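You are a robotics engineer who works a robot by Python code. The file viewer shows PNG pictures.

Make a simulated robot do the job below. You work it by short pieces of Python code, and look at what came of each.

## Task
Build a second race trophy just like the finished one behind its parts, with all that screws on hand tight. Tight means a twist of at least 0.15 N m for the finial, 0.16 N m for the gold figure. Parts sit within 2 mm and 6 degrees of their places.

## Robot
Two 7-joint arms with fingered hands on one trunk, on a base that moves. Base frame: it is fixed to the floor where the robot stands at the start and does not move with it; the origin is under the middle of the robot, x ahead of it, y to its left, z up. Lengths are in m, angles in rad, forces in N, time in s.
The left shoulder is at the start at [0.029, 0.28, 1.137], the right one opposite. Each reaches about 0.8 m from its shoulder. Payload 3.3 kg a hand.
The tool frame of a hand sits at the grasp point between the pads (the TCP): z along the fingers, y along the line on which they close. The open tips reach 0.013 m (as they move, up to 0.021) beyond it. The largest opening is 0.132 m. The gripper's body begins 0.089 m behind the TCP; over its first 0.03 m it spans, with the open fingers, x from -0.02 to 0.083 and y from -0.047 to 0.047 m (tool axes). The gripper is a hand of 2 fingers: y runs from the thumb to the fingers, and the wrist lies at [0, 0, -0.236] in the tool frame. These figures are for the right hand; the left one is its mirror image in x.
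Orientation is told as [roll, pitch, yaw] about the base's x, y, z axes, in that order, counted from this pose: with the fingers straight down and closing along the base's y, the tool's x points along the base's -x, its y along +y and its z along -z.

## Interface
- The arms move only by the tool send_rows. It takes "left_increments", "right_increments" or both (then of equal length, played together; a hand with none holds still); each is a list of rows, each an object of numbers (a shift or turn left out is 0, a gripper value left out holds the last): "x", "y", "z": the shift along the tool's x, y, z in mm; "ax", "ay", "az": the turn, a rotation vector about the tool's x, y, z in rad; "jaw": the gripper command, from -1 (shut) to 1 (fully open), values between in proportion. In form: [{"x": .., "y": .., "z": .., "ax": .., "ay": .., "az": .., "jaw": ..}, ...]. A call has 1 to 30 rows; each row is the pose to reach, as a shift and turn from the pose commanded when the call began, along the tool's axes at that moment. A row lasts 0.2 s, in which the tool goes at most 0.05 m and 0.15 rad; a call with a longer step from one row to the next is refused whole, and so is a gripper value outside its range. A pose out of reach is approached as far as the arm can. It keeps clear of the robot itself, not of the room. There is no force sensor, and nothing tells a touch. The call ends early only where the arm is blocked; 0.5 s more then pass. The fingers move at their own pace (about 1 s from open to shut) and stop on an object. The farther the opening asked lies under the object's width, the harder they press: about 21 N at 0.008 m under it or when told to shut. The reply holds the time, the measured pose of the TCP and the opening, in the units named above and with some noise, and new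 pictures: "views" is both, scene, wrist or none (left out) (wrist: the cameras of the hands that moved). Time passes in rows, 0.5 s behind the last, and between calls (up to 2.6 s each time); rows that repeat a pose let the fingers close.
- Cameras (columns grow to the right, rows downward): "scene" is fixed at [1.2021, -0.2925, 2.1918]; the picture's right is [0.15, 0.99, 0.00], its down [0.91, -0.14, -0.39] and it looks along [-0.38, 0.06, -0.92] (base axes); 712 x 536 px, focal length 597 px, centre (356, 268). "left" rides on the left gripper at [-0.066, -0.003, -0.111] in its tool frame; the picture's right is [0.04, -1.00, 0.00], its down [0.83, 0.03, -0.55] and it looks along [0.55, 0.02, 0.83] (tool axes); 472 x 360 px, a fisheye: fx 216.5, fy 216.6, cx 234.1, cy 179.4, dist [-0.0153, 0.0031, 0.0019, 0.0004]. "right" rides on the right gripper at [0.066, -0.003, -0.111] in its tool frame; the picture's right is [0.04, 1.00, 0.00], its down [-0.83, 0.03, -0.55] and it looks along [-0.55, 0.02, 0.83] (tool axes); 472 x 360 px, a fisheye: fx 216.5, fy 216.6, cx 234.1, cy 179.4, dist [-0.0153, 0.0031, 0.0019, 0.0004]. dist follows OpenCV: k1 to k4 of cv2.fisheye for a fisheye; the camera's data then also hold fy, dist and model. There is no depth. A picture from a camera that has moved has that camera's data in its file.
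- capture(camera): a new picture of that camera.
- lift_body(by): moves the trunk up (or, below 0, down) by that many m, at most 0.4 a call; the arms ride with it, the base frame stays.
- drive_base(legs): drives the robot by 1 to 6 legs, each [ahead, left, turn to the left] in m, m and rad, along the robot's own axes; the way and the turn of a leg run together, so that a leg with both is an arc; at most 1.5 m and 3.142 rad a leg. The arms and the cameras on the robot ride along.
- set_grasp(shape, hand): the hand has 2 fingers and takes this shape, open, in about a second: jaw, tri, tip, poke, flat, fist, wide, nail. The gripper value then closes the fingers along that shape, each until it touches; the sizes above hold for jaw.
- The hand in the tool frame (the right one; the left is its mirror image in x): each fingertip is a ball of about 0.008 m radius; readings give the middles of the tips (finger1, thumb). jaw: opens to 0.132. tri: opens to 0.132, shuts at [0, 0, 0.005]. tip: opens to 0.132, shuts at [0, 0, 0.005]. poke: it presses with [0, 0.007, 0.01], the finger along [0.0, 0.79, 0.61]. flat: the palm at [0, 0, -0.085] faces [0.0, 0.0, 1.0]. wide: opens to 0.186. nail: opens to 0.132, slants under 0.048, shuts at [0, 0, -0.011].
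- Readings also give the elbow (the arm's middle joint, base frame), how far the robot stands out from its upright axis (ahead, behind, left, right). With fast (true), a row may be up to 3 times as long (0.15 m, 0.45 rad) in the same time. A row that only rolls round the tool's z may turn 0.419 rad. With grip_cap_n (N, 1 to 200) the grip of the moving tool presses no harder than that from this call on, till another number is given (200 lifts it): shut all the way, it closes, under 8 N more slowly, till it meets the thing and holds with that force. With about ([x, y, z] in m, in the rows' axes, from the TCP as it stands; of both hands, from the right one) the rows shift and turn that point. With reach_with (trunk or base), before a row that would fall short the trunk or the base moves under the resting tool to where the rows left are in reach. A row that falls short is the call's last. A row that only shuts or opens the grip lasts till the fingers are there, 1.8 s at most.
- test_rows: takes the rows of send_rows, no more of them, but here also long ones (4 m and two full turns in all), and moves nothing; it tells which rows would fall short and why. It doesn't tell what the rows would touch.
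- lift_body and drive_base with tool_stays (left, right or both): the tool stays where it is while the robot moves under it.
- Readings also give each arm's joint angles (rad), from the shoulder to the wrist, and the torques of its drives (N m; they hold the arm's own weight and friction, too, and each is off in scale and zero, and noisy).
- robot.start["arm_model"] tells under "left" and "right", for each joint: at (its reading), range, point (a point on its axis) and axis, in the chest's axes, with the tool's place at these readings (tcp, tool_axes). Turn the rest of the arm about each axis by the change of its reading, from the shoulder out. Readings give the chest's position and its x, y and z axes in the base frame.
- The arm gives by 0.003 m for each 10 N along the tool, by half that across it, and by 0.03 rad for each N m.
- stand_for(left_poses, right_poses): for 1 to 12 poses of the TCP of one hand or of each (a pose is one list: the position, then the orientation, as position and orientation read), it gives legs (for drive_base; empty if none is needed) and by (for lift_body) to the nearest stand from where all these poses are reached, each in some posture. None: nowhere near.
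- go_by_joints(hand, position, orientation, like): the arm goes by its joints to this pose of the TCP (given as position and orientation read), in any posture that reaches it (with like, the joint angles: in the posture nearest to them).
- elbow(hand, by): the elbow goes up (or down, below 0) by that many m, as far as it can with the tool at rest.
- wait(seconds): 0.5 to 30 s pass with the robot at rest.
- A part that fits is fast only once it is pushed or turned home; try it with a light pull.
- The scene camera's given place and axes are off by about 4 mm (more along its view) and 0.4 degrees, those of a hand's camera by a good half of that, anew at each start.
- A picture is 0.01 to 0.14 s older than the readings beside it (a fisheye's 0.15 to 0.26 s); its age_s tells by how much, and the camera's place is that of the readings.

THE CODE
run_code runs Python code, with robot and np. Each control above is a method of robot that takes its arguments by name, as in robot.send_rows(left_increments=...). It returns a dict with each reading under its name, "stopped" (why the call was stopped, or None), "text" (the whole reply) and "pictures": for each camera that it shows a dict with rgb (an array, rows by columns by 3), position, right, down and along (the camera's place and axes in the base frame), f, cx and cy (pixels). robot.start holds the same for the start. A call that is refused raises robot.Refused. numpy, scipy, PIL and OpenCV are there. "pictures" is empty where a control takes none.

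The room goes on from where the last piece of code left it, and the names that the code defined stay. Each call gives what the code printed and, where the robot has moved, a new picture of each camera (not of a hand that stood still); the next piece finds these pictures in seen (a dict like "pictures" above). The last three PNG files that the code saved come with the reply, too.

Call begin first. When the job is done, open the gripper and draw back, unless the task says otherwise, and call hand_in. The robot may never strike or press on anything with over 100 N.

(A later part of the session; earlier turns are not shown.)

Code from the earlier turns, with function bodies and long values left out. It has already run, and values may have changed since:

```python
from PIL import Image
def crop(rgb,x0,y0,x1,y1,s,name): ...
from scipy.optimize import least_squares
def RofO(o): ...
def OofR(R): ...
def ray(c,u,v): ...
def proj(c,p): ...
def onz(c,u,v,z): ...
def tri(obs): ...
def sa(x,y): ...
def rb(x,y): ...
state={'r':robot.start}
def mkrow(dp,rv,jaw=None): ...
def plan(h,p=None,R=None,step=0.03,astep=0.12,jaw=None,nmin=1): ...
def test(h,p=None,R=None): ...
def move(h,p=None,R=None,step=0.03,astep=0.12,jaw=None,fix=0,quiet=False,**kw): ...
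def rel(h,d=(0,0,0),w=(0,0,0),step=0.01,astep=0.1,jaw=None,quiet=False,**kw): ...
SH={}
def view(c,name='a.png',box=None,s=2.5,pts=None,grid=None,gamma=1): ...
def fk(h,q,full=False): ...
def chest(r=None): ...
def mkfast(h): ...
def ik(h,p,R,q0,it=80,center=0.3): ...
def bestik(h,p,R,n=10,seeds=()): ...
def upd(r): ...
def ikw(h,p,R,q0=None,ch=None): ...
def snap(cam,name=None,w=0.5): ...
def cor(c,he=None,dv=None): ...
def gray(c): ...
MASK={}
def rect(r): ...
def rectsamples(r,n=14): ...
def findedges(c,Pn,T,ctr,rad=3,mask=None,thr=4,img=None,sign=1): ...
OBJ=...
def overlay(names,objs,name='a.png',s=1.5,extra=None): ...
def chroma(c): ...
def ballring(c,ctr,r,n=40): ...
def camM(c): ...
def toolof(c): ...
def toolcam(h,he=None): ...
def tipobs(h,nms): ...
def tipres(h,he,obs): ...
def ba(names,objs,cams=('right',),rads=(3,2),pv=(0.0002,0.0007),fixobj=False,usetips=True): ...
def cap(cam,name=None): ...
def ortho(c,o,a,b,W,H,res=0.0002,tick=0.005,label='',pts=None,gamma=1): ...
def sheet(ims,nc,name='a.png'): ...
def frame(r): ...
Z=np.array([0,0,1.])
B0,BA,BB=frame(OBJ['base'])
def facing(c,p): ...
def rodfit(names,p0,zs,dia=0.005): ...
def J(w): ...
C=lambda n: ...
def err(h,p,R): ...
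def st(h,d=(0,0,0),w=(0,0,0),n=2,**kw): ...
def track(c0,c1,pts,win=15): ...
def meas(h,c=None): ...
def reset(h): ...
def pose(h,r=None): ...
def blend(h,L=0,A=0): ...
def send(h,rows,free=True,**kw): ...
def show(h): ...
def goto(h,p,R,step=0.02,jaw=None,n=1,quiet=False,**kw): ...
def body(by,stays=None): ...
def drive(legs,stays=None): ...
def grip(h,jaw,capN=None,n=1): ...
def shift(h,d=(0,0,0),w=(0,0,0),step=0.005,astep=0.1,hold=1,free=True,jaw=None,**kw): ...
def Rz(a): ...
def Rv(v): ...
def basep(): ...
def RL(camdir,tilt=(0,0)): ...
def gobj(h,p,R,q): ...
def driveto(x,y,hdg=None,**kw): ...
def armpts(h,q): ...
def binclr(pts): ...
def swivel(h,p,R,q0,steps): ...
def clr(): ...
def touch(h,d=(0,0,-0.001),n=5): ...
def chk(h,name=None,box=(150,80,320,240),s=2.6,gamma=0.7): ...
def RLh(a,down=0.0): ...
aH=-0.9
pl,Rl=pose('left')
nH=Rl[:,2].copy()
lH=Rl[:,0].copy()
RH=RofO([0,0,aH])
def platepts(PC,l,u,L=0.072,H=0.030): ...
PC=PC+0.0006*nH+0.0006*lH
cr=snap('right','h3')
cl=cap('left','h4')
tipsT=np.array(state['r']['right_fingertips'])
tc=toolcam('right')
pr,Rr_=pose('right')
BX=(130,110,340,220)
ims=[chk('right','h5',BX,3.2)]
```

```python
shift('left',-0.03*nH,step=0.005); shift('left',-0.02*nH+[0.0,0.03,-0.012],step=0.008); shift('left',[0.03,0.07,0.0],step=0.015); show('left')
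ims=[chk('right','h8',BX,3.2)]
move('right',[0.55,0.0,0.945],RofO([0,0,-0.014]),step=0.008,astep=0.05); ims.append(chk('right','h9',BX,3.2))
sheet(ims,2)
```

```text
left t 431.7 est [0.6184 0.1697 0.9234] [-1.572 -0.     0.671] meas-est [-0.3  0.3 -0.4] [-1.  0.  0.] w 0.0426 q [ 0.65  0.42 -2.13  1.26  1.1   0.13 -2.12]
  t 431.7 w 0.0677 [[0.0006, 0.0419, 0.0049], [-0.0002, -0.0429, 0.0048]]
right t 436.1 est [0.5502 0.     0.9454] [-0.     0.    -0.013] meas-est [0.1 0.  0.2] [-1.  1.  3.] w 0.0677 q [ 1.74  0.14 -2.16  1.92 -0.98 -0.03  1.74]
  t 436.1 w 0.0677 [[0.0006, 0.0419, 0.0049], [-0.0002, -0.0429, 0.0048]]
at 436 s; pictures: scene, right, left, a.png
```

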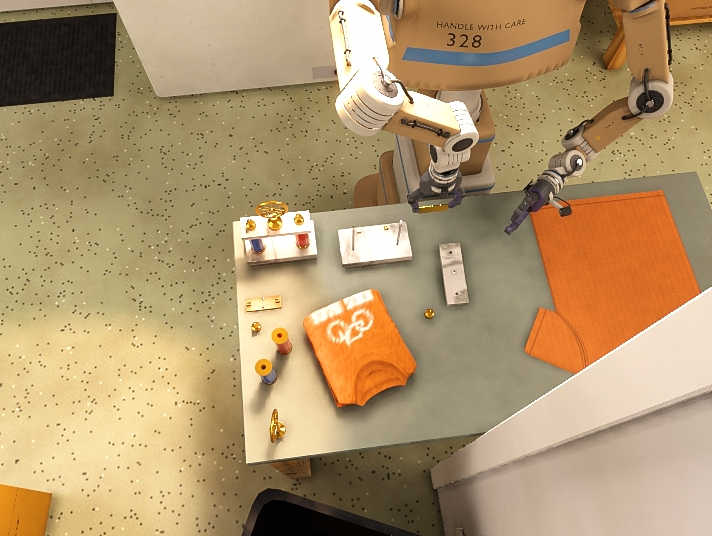

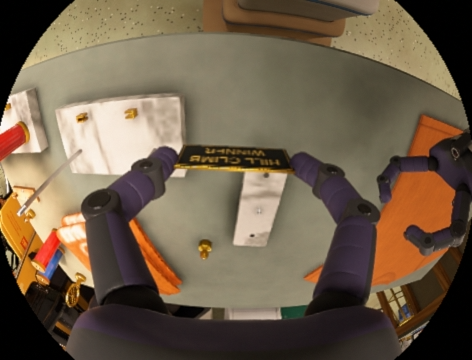

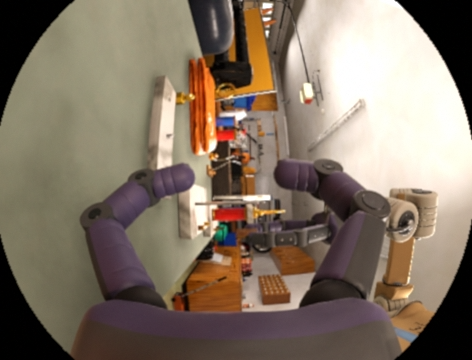

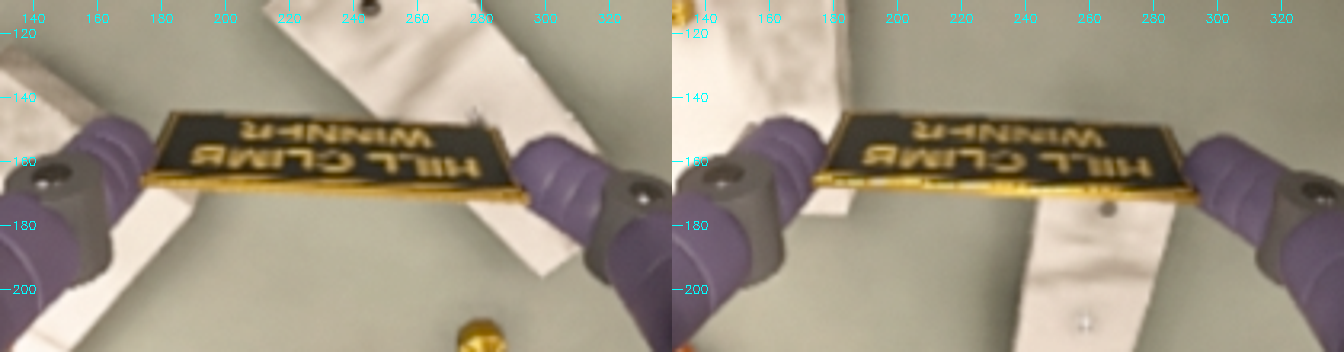

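```python
Rb=RofO([0,0,OBJ['base'][3]])
move('right',[0.54,-0.02,0.905],Rb,step=0.008)
driveto(0.238,0.02); ims=[chk('right',None,BX,3.2)]
CL=B0-0.0343*BA; print(CL)
goto('right',CL+[0,0,0.047],Rb,step=0.006)
def Robs(a,down,roll=0):
    z=np.array([np.cos(a)*np.cos(down),np.sin(a)*np.cos(down),-np.sin(down)]); y=np.array([-np.sin(a),np.cos(a),0.]); x=np.cross(y,z)
    if x[2]>0: x,y=-x,-y
    return np.array([x,y,z]).T@Rz(roll)
upd(robot.set_grasp(shape='jaw',hand='left')); show('left')
Ro=Robs(-np.pi/2,0.2); print(Ro)
print(test('left',[0.56,0.06,0.93],Ro)); print(ikw('left',[0.543,-0.05,0.885],Ro))
snap('right','i0'); view(C('i0'),'a.png',(130,100,340,220),6,grid=10)
```

```text
right t 437.8 est [ 0.5407 -0.0201  0.905 ] [-0.     0.001 -0.013] meas-est [ 0.9 -0.2  0. ] [-0.  2.  3.] w 0.0677 q [ 1.63  0.19 -2.2   1.91 -0.96 -0.14  1.67]
base [0.2378, 0.0239, 0.003] chest [0.2434, 0.0258, 1.3296]
  t 439.6 w 0.0677 [[0.0006, 0.0419, 0.0049], [-0.0002, -0.0429, 0.0048]]
[ 0.5434 -0.1428  0.842 ]
right t 441.3 est [ 0.5433 -0.1428  0.8893] [-0.     0.001 -0.013] meas-est [-0.1  0.   0.5] [-0.  1.  2.] w 0.0677 q [ 1.57  0.25 -2.19  1.88 -0.97 -0.19  1.59]
left t 442.2 est [0.6176 0.0641 0.9237] [-1.572 -0.001  0.67 ] meas-est [ 0.1  0.1 -0.1] [ 0. -0.  0.] w 0.1256 q [ 0.64  0.42 -2.13  1.26  1.1   0.14 -2.12]
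[[-0.      1.      0.    ]
 [ 0.1987  0.     -0.9801]
 [-0.9801  0.     -0.1987]]
left hand would fall short: row 13, 14, 15 (row 13: joint 3, 7 at its end (1 is at the shoulder); short by 0.004 m and 0.087 rad; another posture of the arm reaches the last pose; with reach_with the robot looks for a place from which the rows are in reach)
left fingertips at the last pose, as now bent (base frame): [[0.633, 0.053, 0.928], [0.487, 0.054, 0.928]]
(array([ 0.9263,  0.0302, -2.5656,  0.8583,  1.0494,  0.3126, -3.002 ]), np.float64(0.10628566239348367), np.float64(0.0), array([0.4772, 0.2992, 1.1338]))
at 443 s; pictures: scene, right, left, a.png
```

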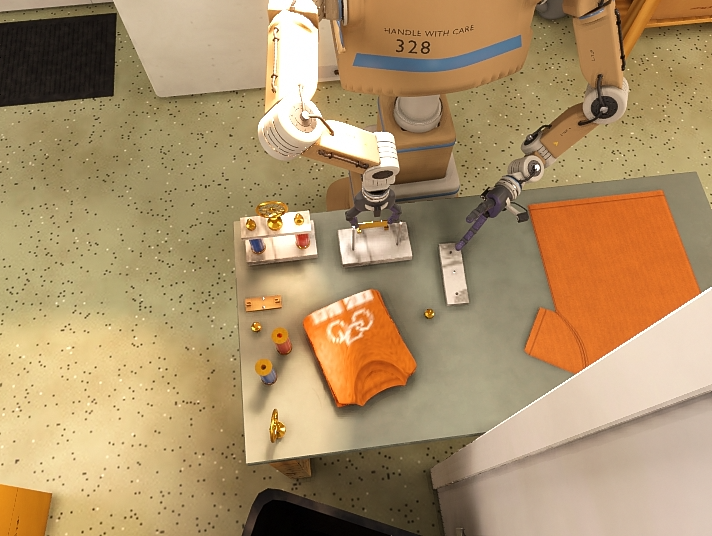

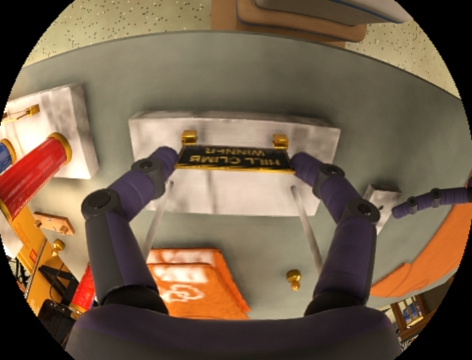

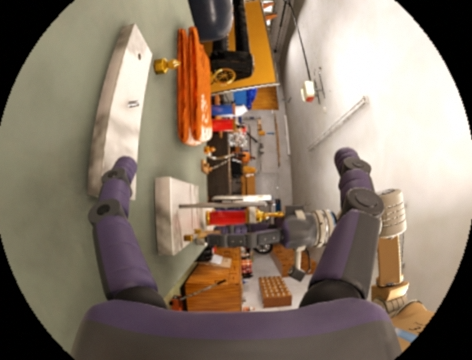

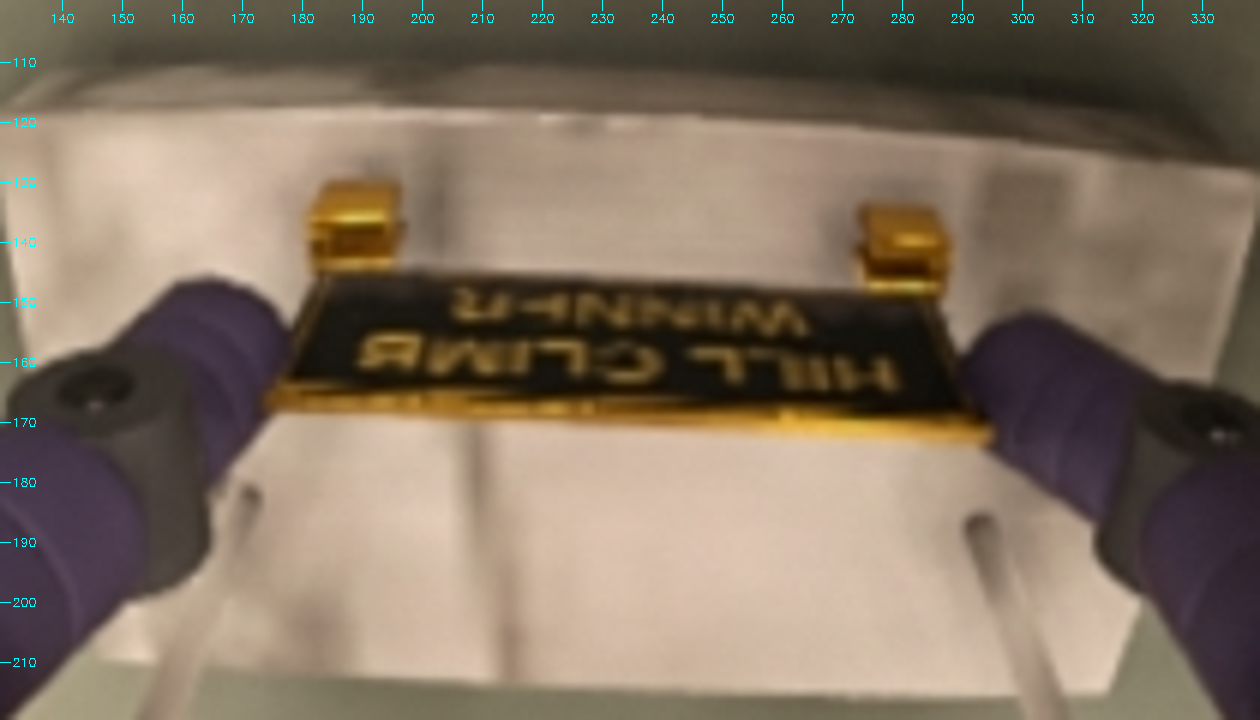

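```python
move('left',[0.60,0.10,0.96],RLh(aH),step=0.02)
move('left',[0.57,0.07,0.93],RofO([0,0,0.8]))
Ro=RL((0,1),(0,0.6)); print(Ro,test('left',[0.545,-0.03,0.865],Ro))
move('left',[0.545,0.02,0.89],Ro)
goto('left',[0.5475,-0.035,0.865],Ro,step=0.01)
c=snap('left','i1'); view(c,'a.png',grid=20); view(c,'b.png',(190,120,280,220),10,grid=10)
```

```text
left t 444.3 est [0.5996 0.0999 0.9596] [-1.571 -0.     0.67 ] meas-est [-0.3 -0.1 -0.3] [-0. -0. -0.] w 0.1314 q [ 0.7   0.62 -2.14  1.57  1.08  0.14 -2.26]
left t 448.3 est [0.5702 0.0697 0.9298] [-0.001  0.002  0.803] meas-est [ 0.  -0.1 -0. ] [-2.  0.  2.] w 0.1315 q [ 1.54 -0.08 -1.96  1.52 -1.18 -0.02 -0.74]
[[-0.     -1.      0.    ]
 [-0.8253  0.     -0.5646]
 [ 0.5646 -0.     -0.8253]] every row is in reach
left fingertips at the last pose, as now bent (base frame): [[0.472, -0.033, 0.86], [0.62, -0.033, 0.86]]
left t 450.6 est [0.5454 0.0215 0.8902] [0.001 0.6   1.572] meas-est [0.1 0.5 0.1] [0. 2. 0.] w 0.1315 q [ 1.12  0.36 -1.77  1.7  -0.66 -0.24 -0.48]
left t 453.1 est [ 0.5478 -0.0354  0.8651] [0.001 0.599 1.571] meas-est [ 0.5 -0.8  0.2] [ 2.  2. -0.] w 0.1315 q [ 1.06  0.16 -1.78  1.46 -0.64 -0.23 -0.51]
at 454 s; pictures: scene, left, a.png, b.png
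```

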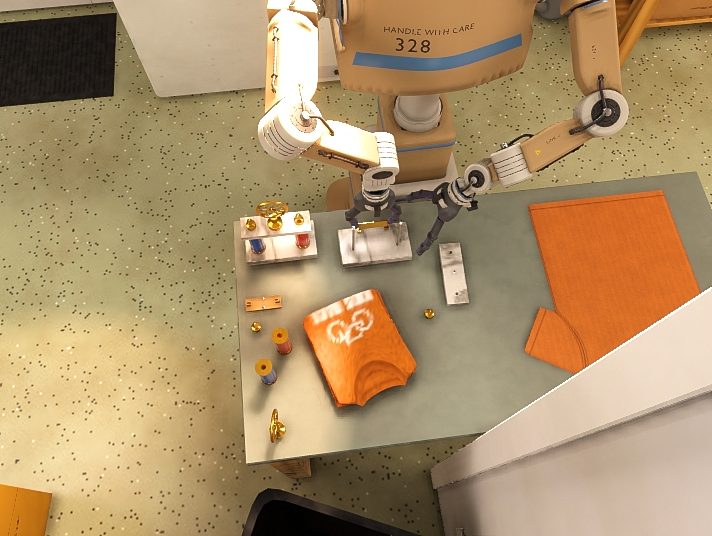

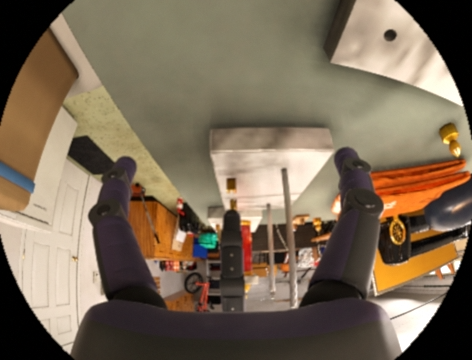

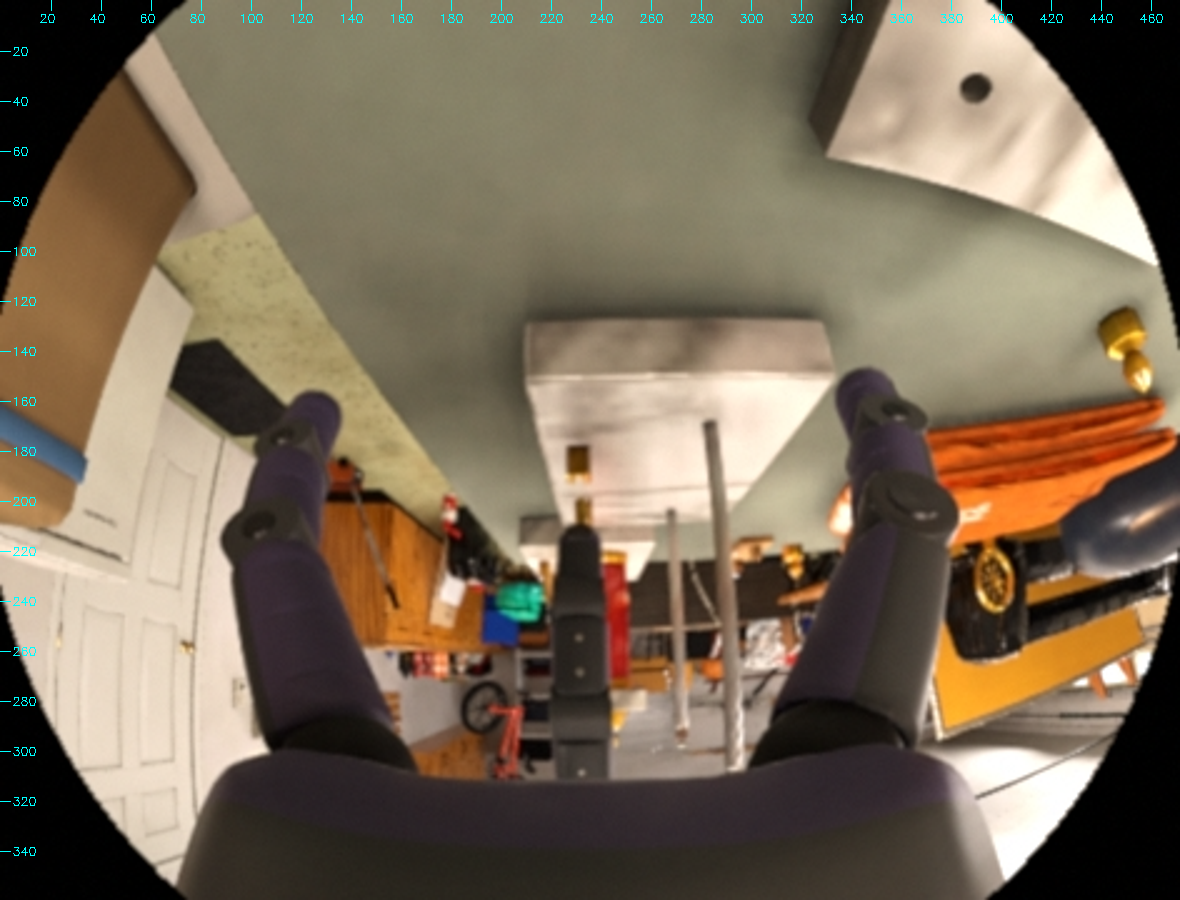

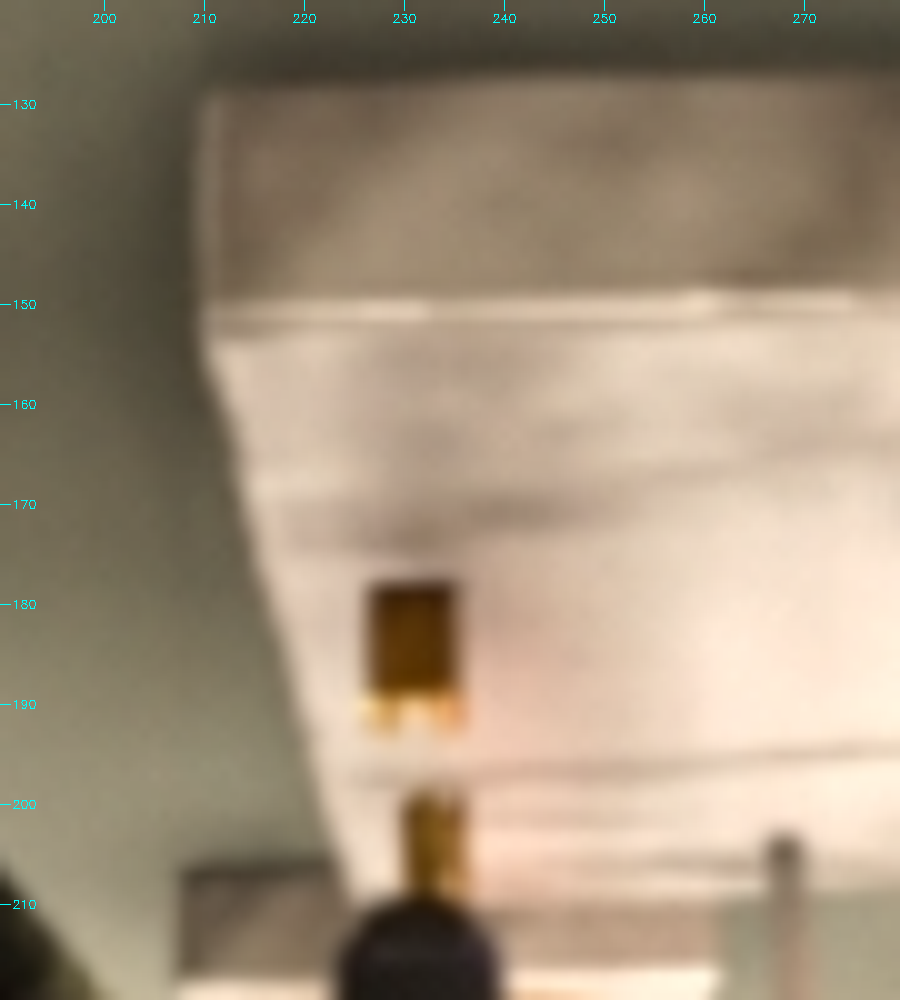

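```python
def clippts(z=0.010,a0=-0.0343):
    return [B0+(a0+da)*BA+b*BB+z*Z for da in(-.0042,.0042) for b in(-.040,-.0288,.0288,.040)]
def look2(tag):
    cr=snap('right',tag+'r'); cl=cap('left',tag+'l')
    a=np.hstack([view(cr,None,(172,125,212,165),12,grid=5),view(cr,None,(260,128,300,168),12,grid=5),view(cl,None,(211,172,251,212),12,grid=5)])
    return a
goto('right',CL+[0,0,0.039],Rb,step=0.003)
Image.fromarray(look2('i2')).save('a.png')
print(proj(C('i2r'),clippts())); print(proj(C('i2l'),clippts()))
```

```text
right t 455.1 est [ 0.5435 -0.1427  0.8809] [-0.    -0.001 -0.015] meas-est [ 0.3  0.2 -0.4] [-1. -5. -5.] w 0.0677 q [ 1.53  0.24 -2.2   1.85 -0.96 -0.22  1.58]
[[176.9574 138.5599]
 [192.4916 138.6523]
 [275.083  141.5452]
 [290.362  142.524 ]
 [177.9066 149.2251]
 [193.0719 149.428 ]
 [273.5998 152.1702]
 [288.5352 152.987 ]]
[[230.8431 207.65  ]
 [230.5123 205.3147]
 [228.2821 189.4599]
 [227.7084 185.3497]
 [237.5335 207.4913]
 [237.4764 205.1488]
 [237.083  189.2418]
 [236.9792 185.117 ]]
at 456 s; pictures: scene, right, a.png
```

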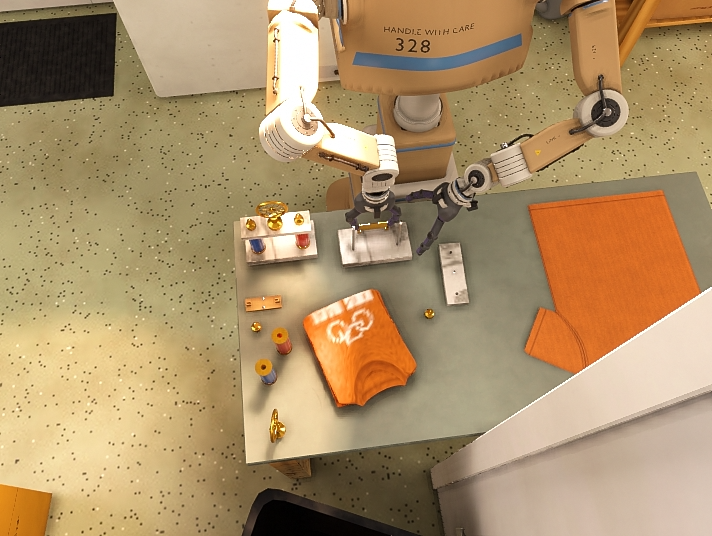

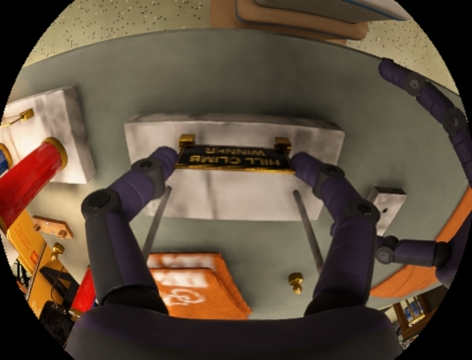

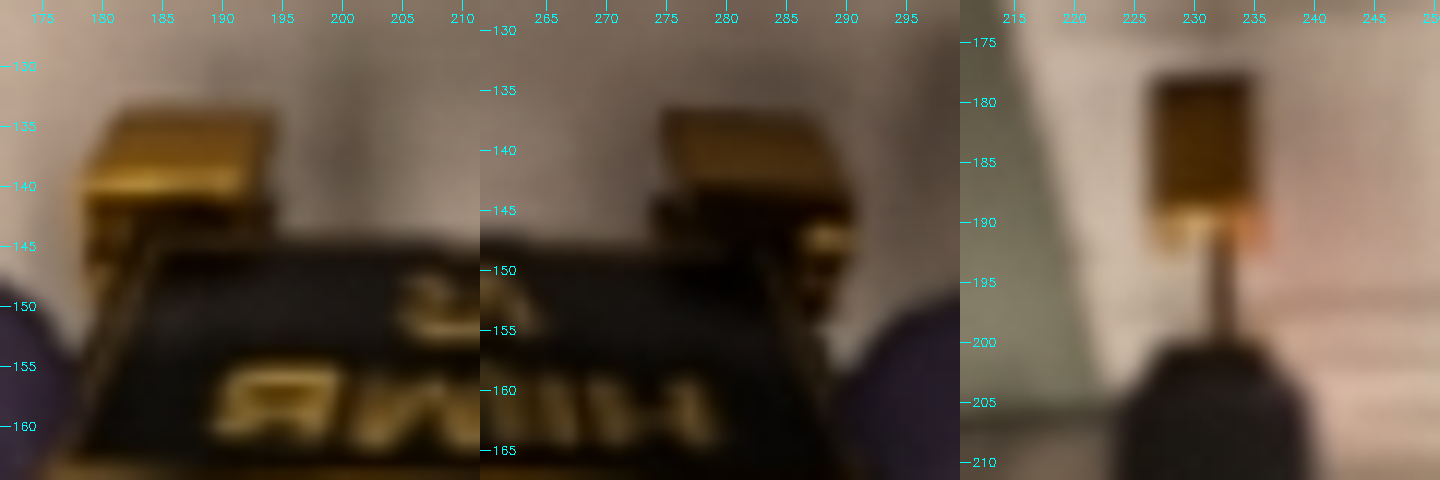

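```python
shift('right',(-0.0007,0,0),(0,0,0.005),free=False)
a=look2('i3')
shift('right',(0,0,-0.004),step=0.001,free=False); show('right')
b=look2('i4'); Image.fromarray(np.vstack([a,b])).save('a.png'); print(state['r']['right_fingertips'],state['r']['right_gripper_width'])
```

```text
right t 457.9 est [ 0.5428 -0.1427  0.8769] [-0.    -0.001 -0.01 ] meas-est [-0.1  0.5 -0.1] [ 0. -2. -1.] w 0.0677 q [ 1.52  0.24 -2.21  1.85 -0.95 -0.22  1.57]
[[0.0006, 0.0419, 0.0049], [-0.0002, -0.0429, 0.0048]] 0.0677
at 458 s; pictures: scene, right, a.png
```

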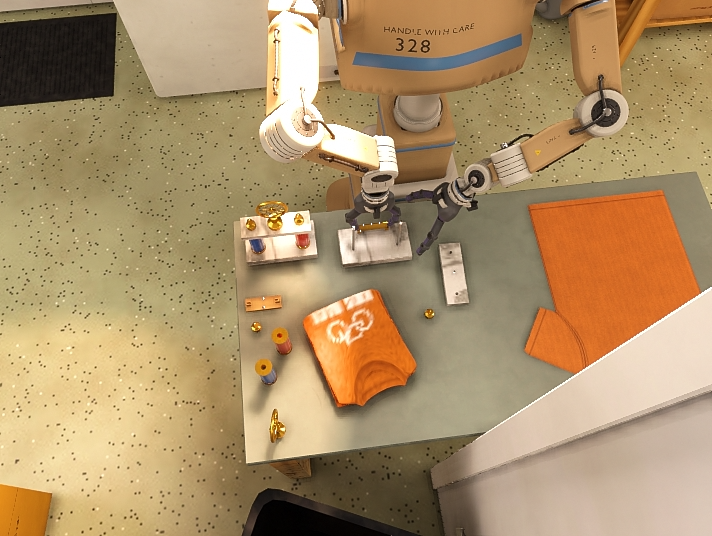

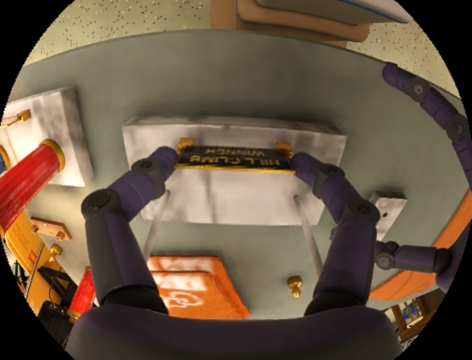

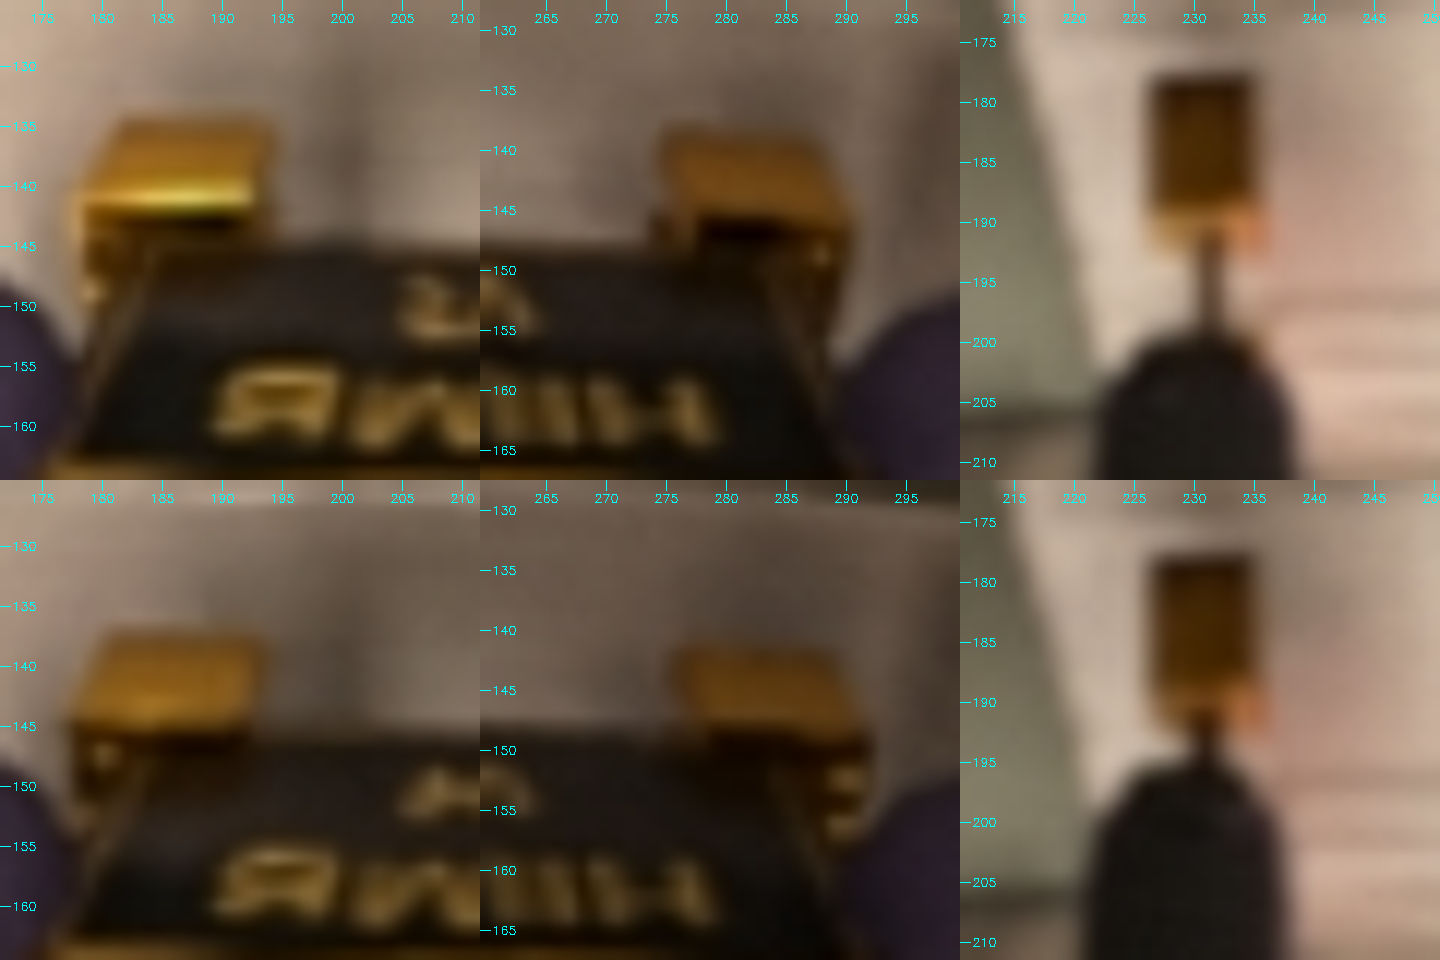

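```python
def look2(tag):
    cr=snap('right',tag+'r'); cl=cap('left',tag+'l')
    return np.hstack([view(cr,None,(160,130,310,180),7,grid=10,gamma=0.7),view(cl,None,(206,165,256,215),7,grid=10,gamma=0.7)])
ims=[]
shift('right',(0,0,-0.004),step=0.001,free=False); show('right'); print(state['r']['right_joint torques']); ims.append(look2('i5'))
shift('right',(0,0,-0.003),step=0.001,free=False); show('right'); print(state['r']['right_joint torques']); ims.append(look2('i6'))
shift('right',(0,0,-0.0015),step=0.001,free=False); show('right'); print(state['r']['right_joint torques']); ims.append(look2('i7'))
sheet(ims,1)
```

```text
right t 459.6 est [ 0.5428 -0.1427  0.8729] [-0.    -0.001 -0.01 ] meas-est [-0.6 -0.7 -1.2] [-0. -2. -1.] w 0.0677 q [ 1.51  0.24 -2.21  1.83 -0.95 -0.23  1.56]
[11.09, 0.11, 4.05, 1.19, -0.14, -0.05, -0.06]
right t 461.0 est [ 0.5428 -0.1427  0.8699] [-0.    -0.001 -0.01 ] meas-est [-1.  -0.3 -0.2] [-0. -2. -2.] w 0.0675 q [ 1.5   0.24 -2.21  1.82 -0.94 -0.23  1.55]
[11.17, 0.76, 4.21, 0.98, -0.13, 0.01, -0.09]
right t 462.2 est [ 0.5428 -0.1427  0.8684] [-0.    -0.001 -0.01 ] meas-est [0.2 1.3 0.3] [-2. -3. -1.] w 0.0675 q [ 1.5   0.23 -2.21  1.82 -0.94 -0.23  1.55]
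[11.16, -0.03, 4.26, 1.01, 0.22, 0.01, -0.07]
at 463 s; pictures: scene, right, a.png
```

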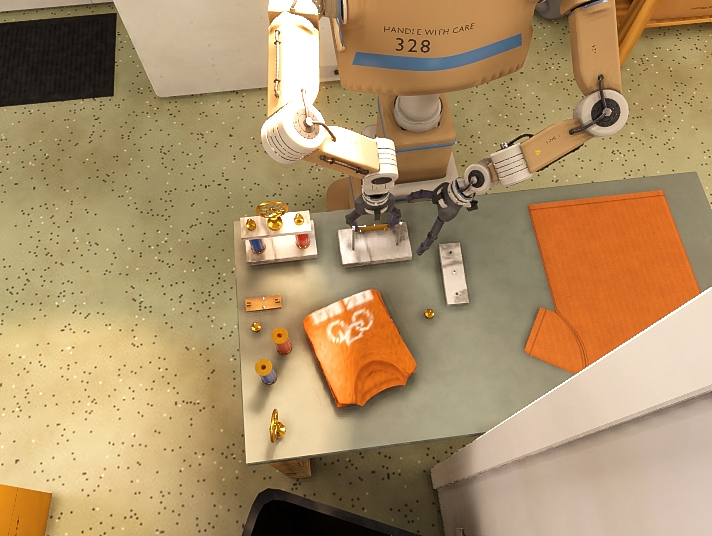

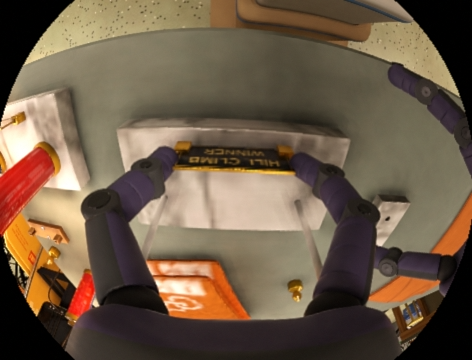

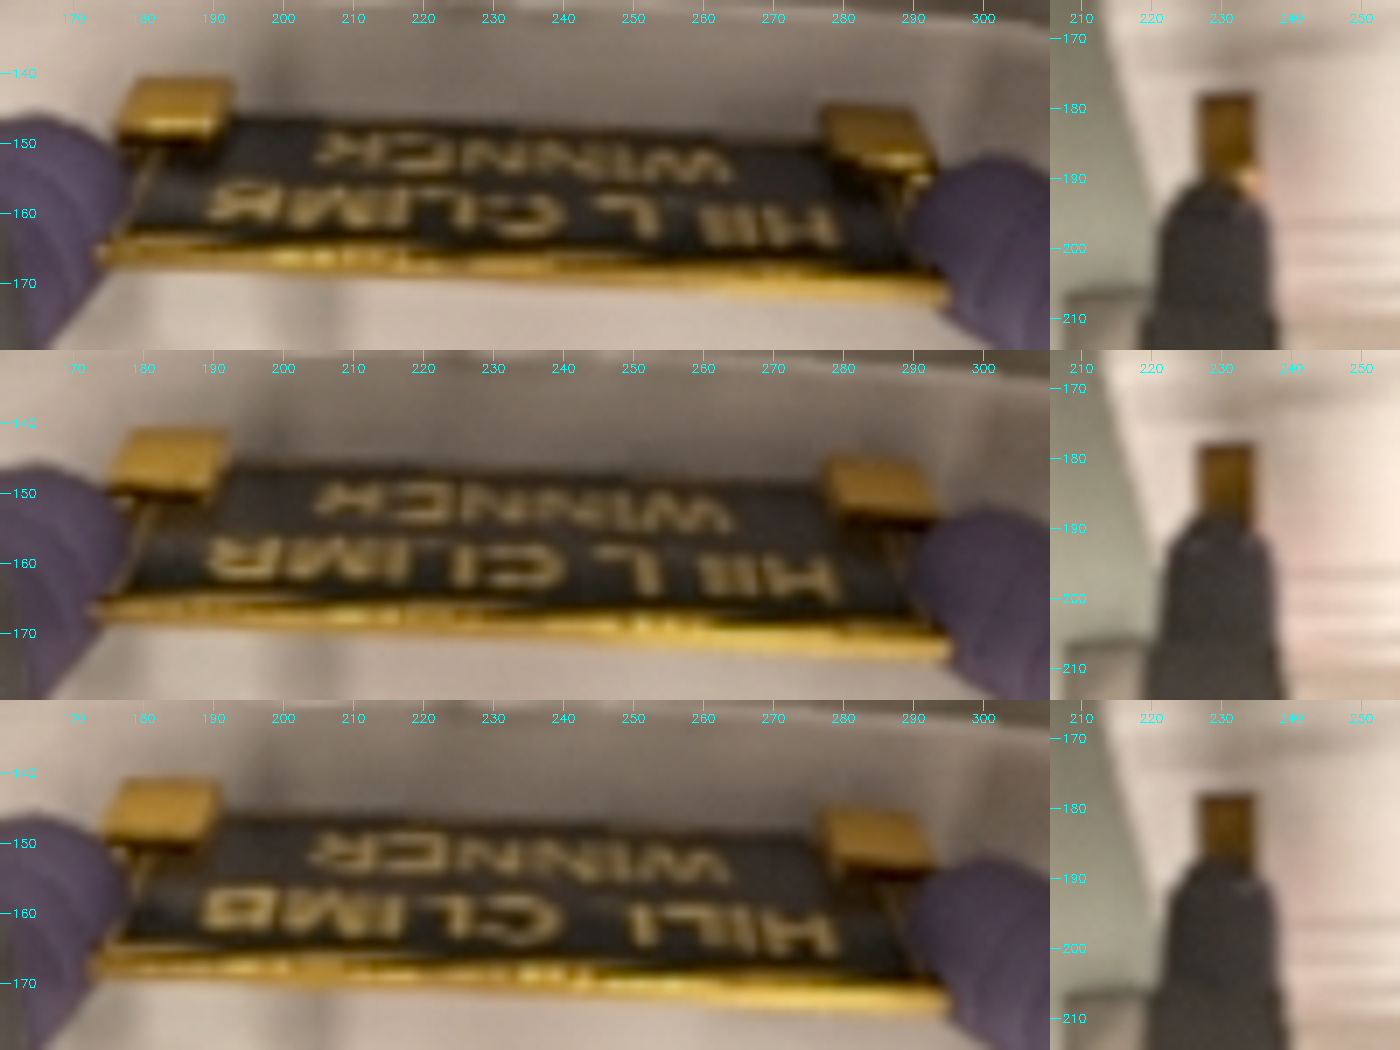

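```python
grip('right',J(0.088),5,n=3); shift('right',(0,0,0.03),step=0.005); 
move('left',[0.56,0.10,0.96],RofO([0,0,np.pi/2]))
goto('right',[0.47,-0.143,0.875],RofO([0,-0.3,0]),jaw=1,grip_cap_n=20); snap('right','i8')
OBJ['model']=np.array([0.5445,-0.372,0.842,-0.03,0.096,0.1744])
for rad in(5,3,2):
    obs=[(n,findedges(SH[n],*rectsamples(OBJ['model']),OBJ['model'][:3],rad,MASK['open'],img=chroma(SH[n]))) for n in['m1','m2b','m3','b1','b2','b3','p0','f2']]
    def res(x): 
        Pn=rectsamples(np.r_[x[0],x[1],0.842,x[2],0.096,0.1744])[0]
        return np.concatenate([((proj(C(n),Pn[e[:,0].astype(int)])-e[:,1:3])*e[:,3:5]).sum(1) for n,e in obs if len(e)])
    r=least_squares(res,OBJ['model'][[0,1,3]],loss='cauchy',f_scale=.7,x_scale=1e-3); OBJ['model'][[0,1,3]]=r.x
print(OBJ['model'],np.median(np.abs(r.fun)))
M0,MA,MB=frame(OBJ['model'])
sheet([ortho(SH['i8'],B0-0.0353*BA+0.015*Z,-BB,Z,0.1,0.05,0.0001,label='new'),ortho(SH['m2b'],M0-0.0353*MA+0.015*Z,-MB,Z,0.1,0.05,0.0001,label='model')],1)
```

```text
width 0.0868 [[-0.0002, 0.052, 0.0054], [0.0001, -0.0513, 0.0053]]
left t 467.7 est [0.559  0.101  0.9585] [-0.001  0.     1.571] meas-est [-0.5  0.5 -0.7] [-1. -2.  1.] w 0.1315 q [ 1.57  0.05 -1.88  1.72 -1.26 -0.06  0.09]
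right t 469.3 est [ 0.4703 -0.143   0.8746] [ 0.    -0.299 -0.   ] meas-est [ 0.7  0.1 -0.8] [ 2.  3. -2.] w 0.1318 q [ 1.37 -0.   -2.34  2.21 -1.25 -0.84  2.28]
[ 0.5383 -0.3735  0.842  -0.0176  0.096   0.1744] 0.4865079329665274
at 470 s; pictures: scene, right, left, a.png
```

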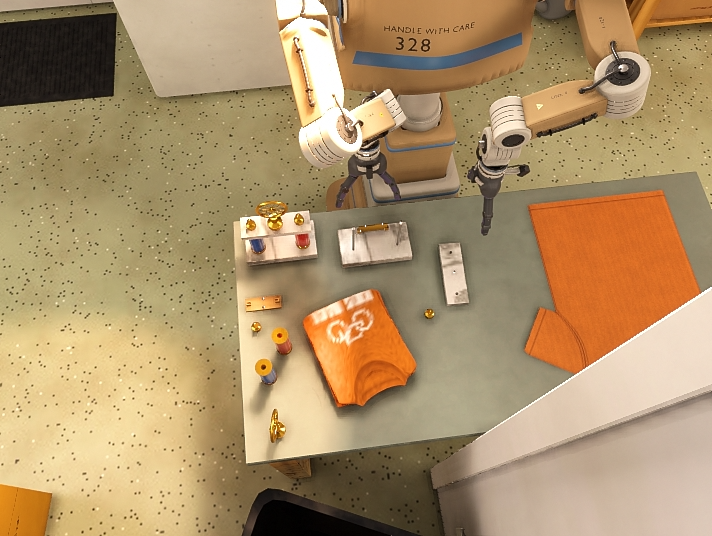

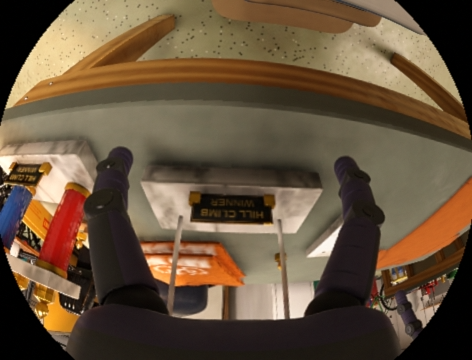

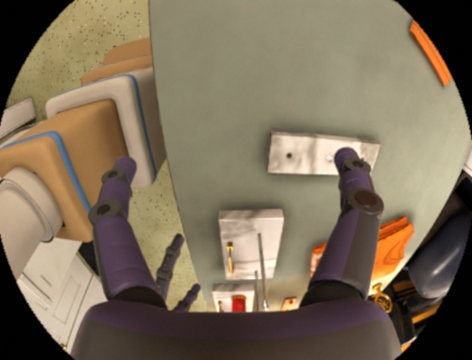

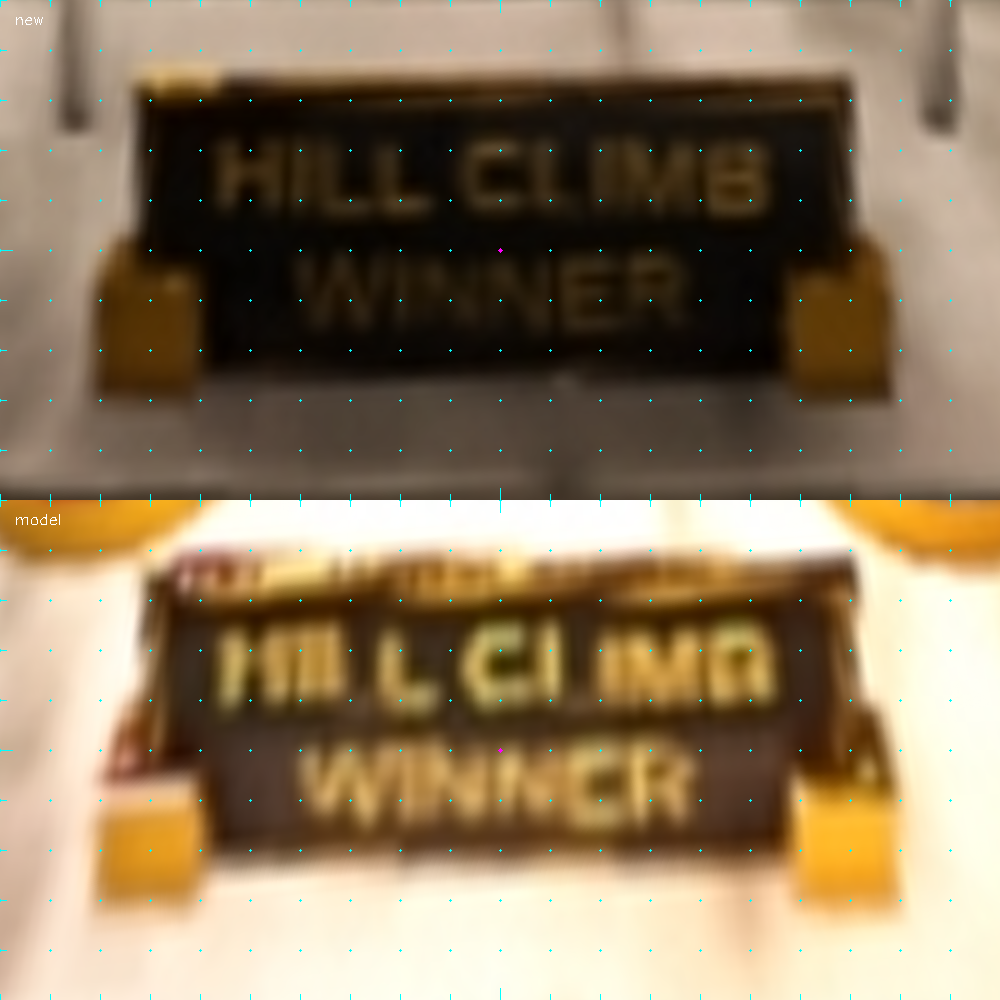

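```python
def tri_z(names,uvs): return tri([(C(n),*uv) for n,uv in zip(names,uvs)])
COL={'red':np.array([0.806,-0.396,0.9215]),'blue':np.array([0.871,-0.438,0.9215])}
for k,f in(('red','a.png'),('blue','b.png')):
    sheet([ortho(SH[n],COL[k],[0,-1,0],[1,0,0],0.05,0.05,0.0002,label=n) for n in['p1','p2','p3','p4','p5','n0','n2','n3','n4','f0']],5,f)
sheet([ortho(SH[n],COL['red']-[0,0,.05],facing(SH[n],COL['red']),Z,0.06,0.13,0.0002,label=n) for n in['p2','p3','n2','n4']]+[ortho(SH['m3'],M0+0.012*MA+0.055*MB+0.05*Z,facing(SH['m3'],M0+0.012*MA+0.055*MB),Z,0.06,0.13,0.0002)],5,'c.png')
```

```text
at 470 s; pictures: a.png, b.png, c.png
```

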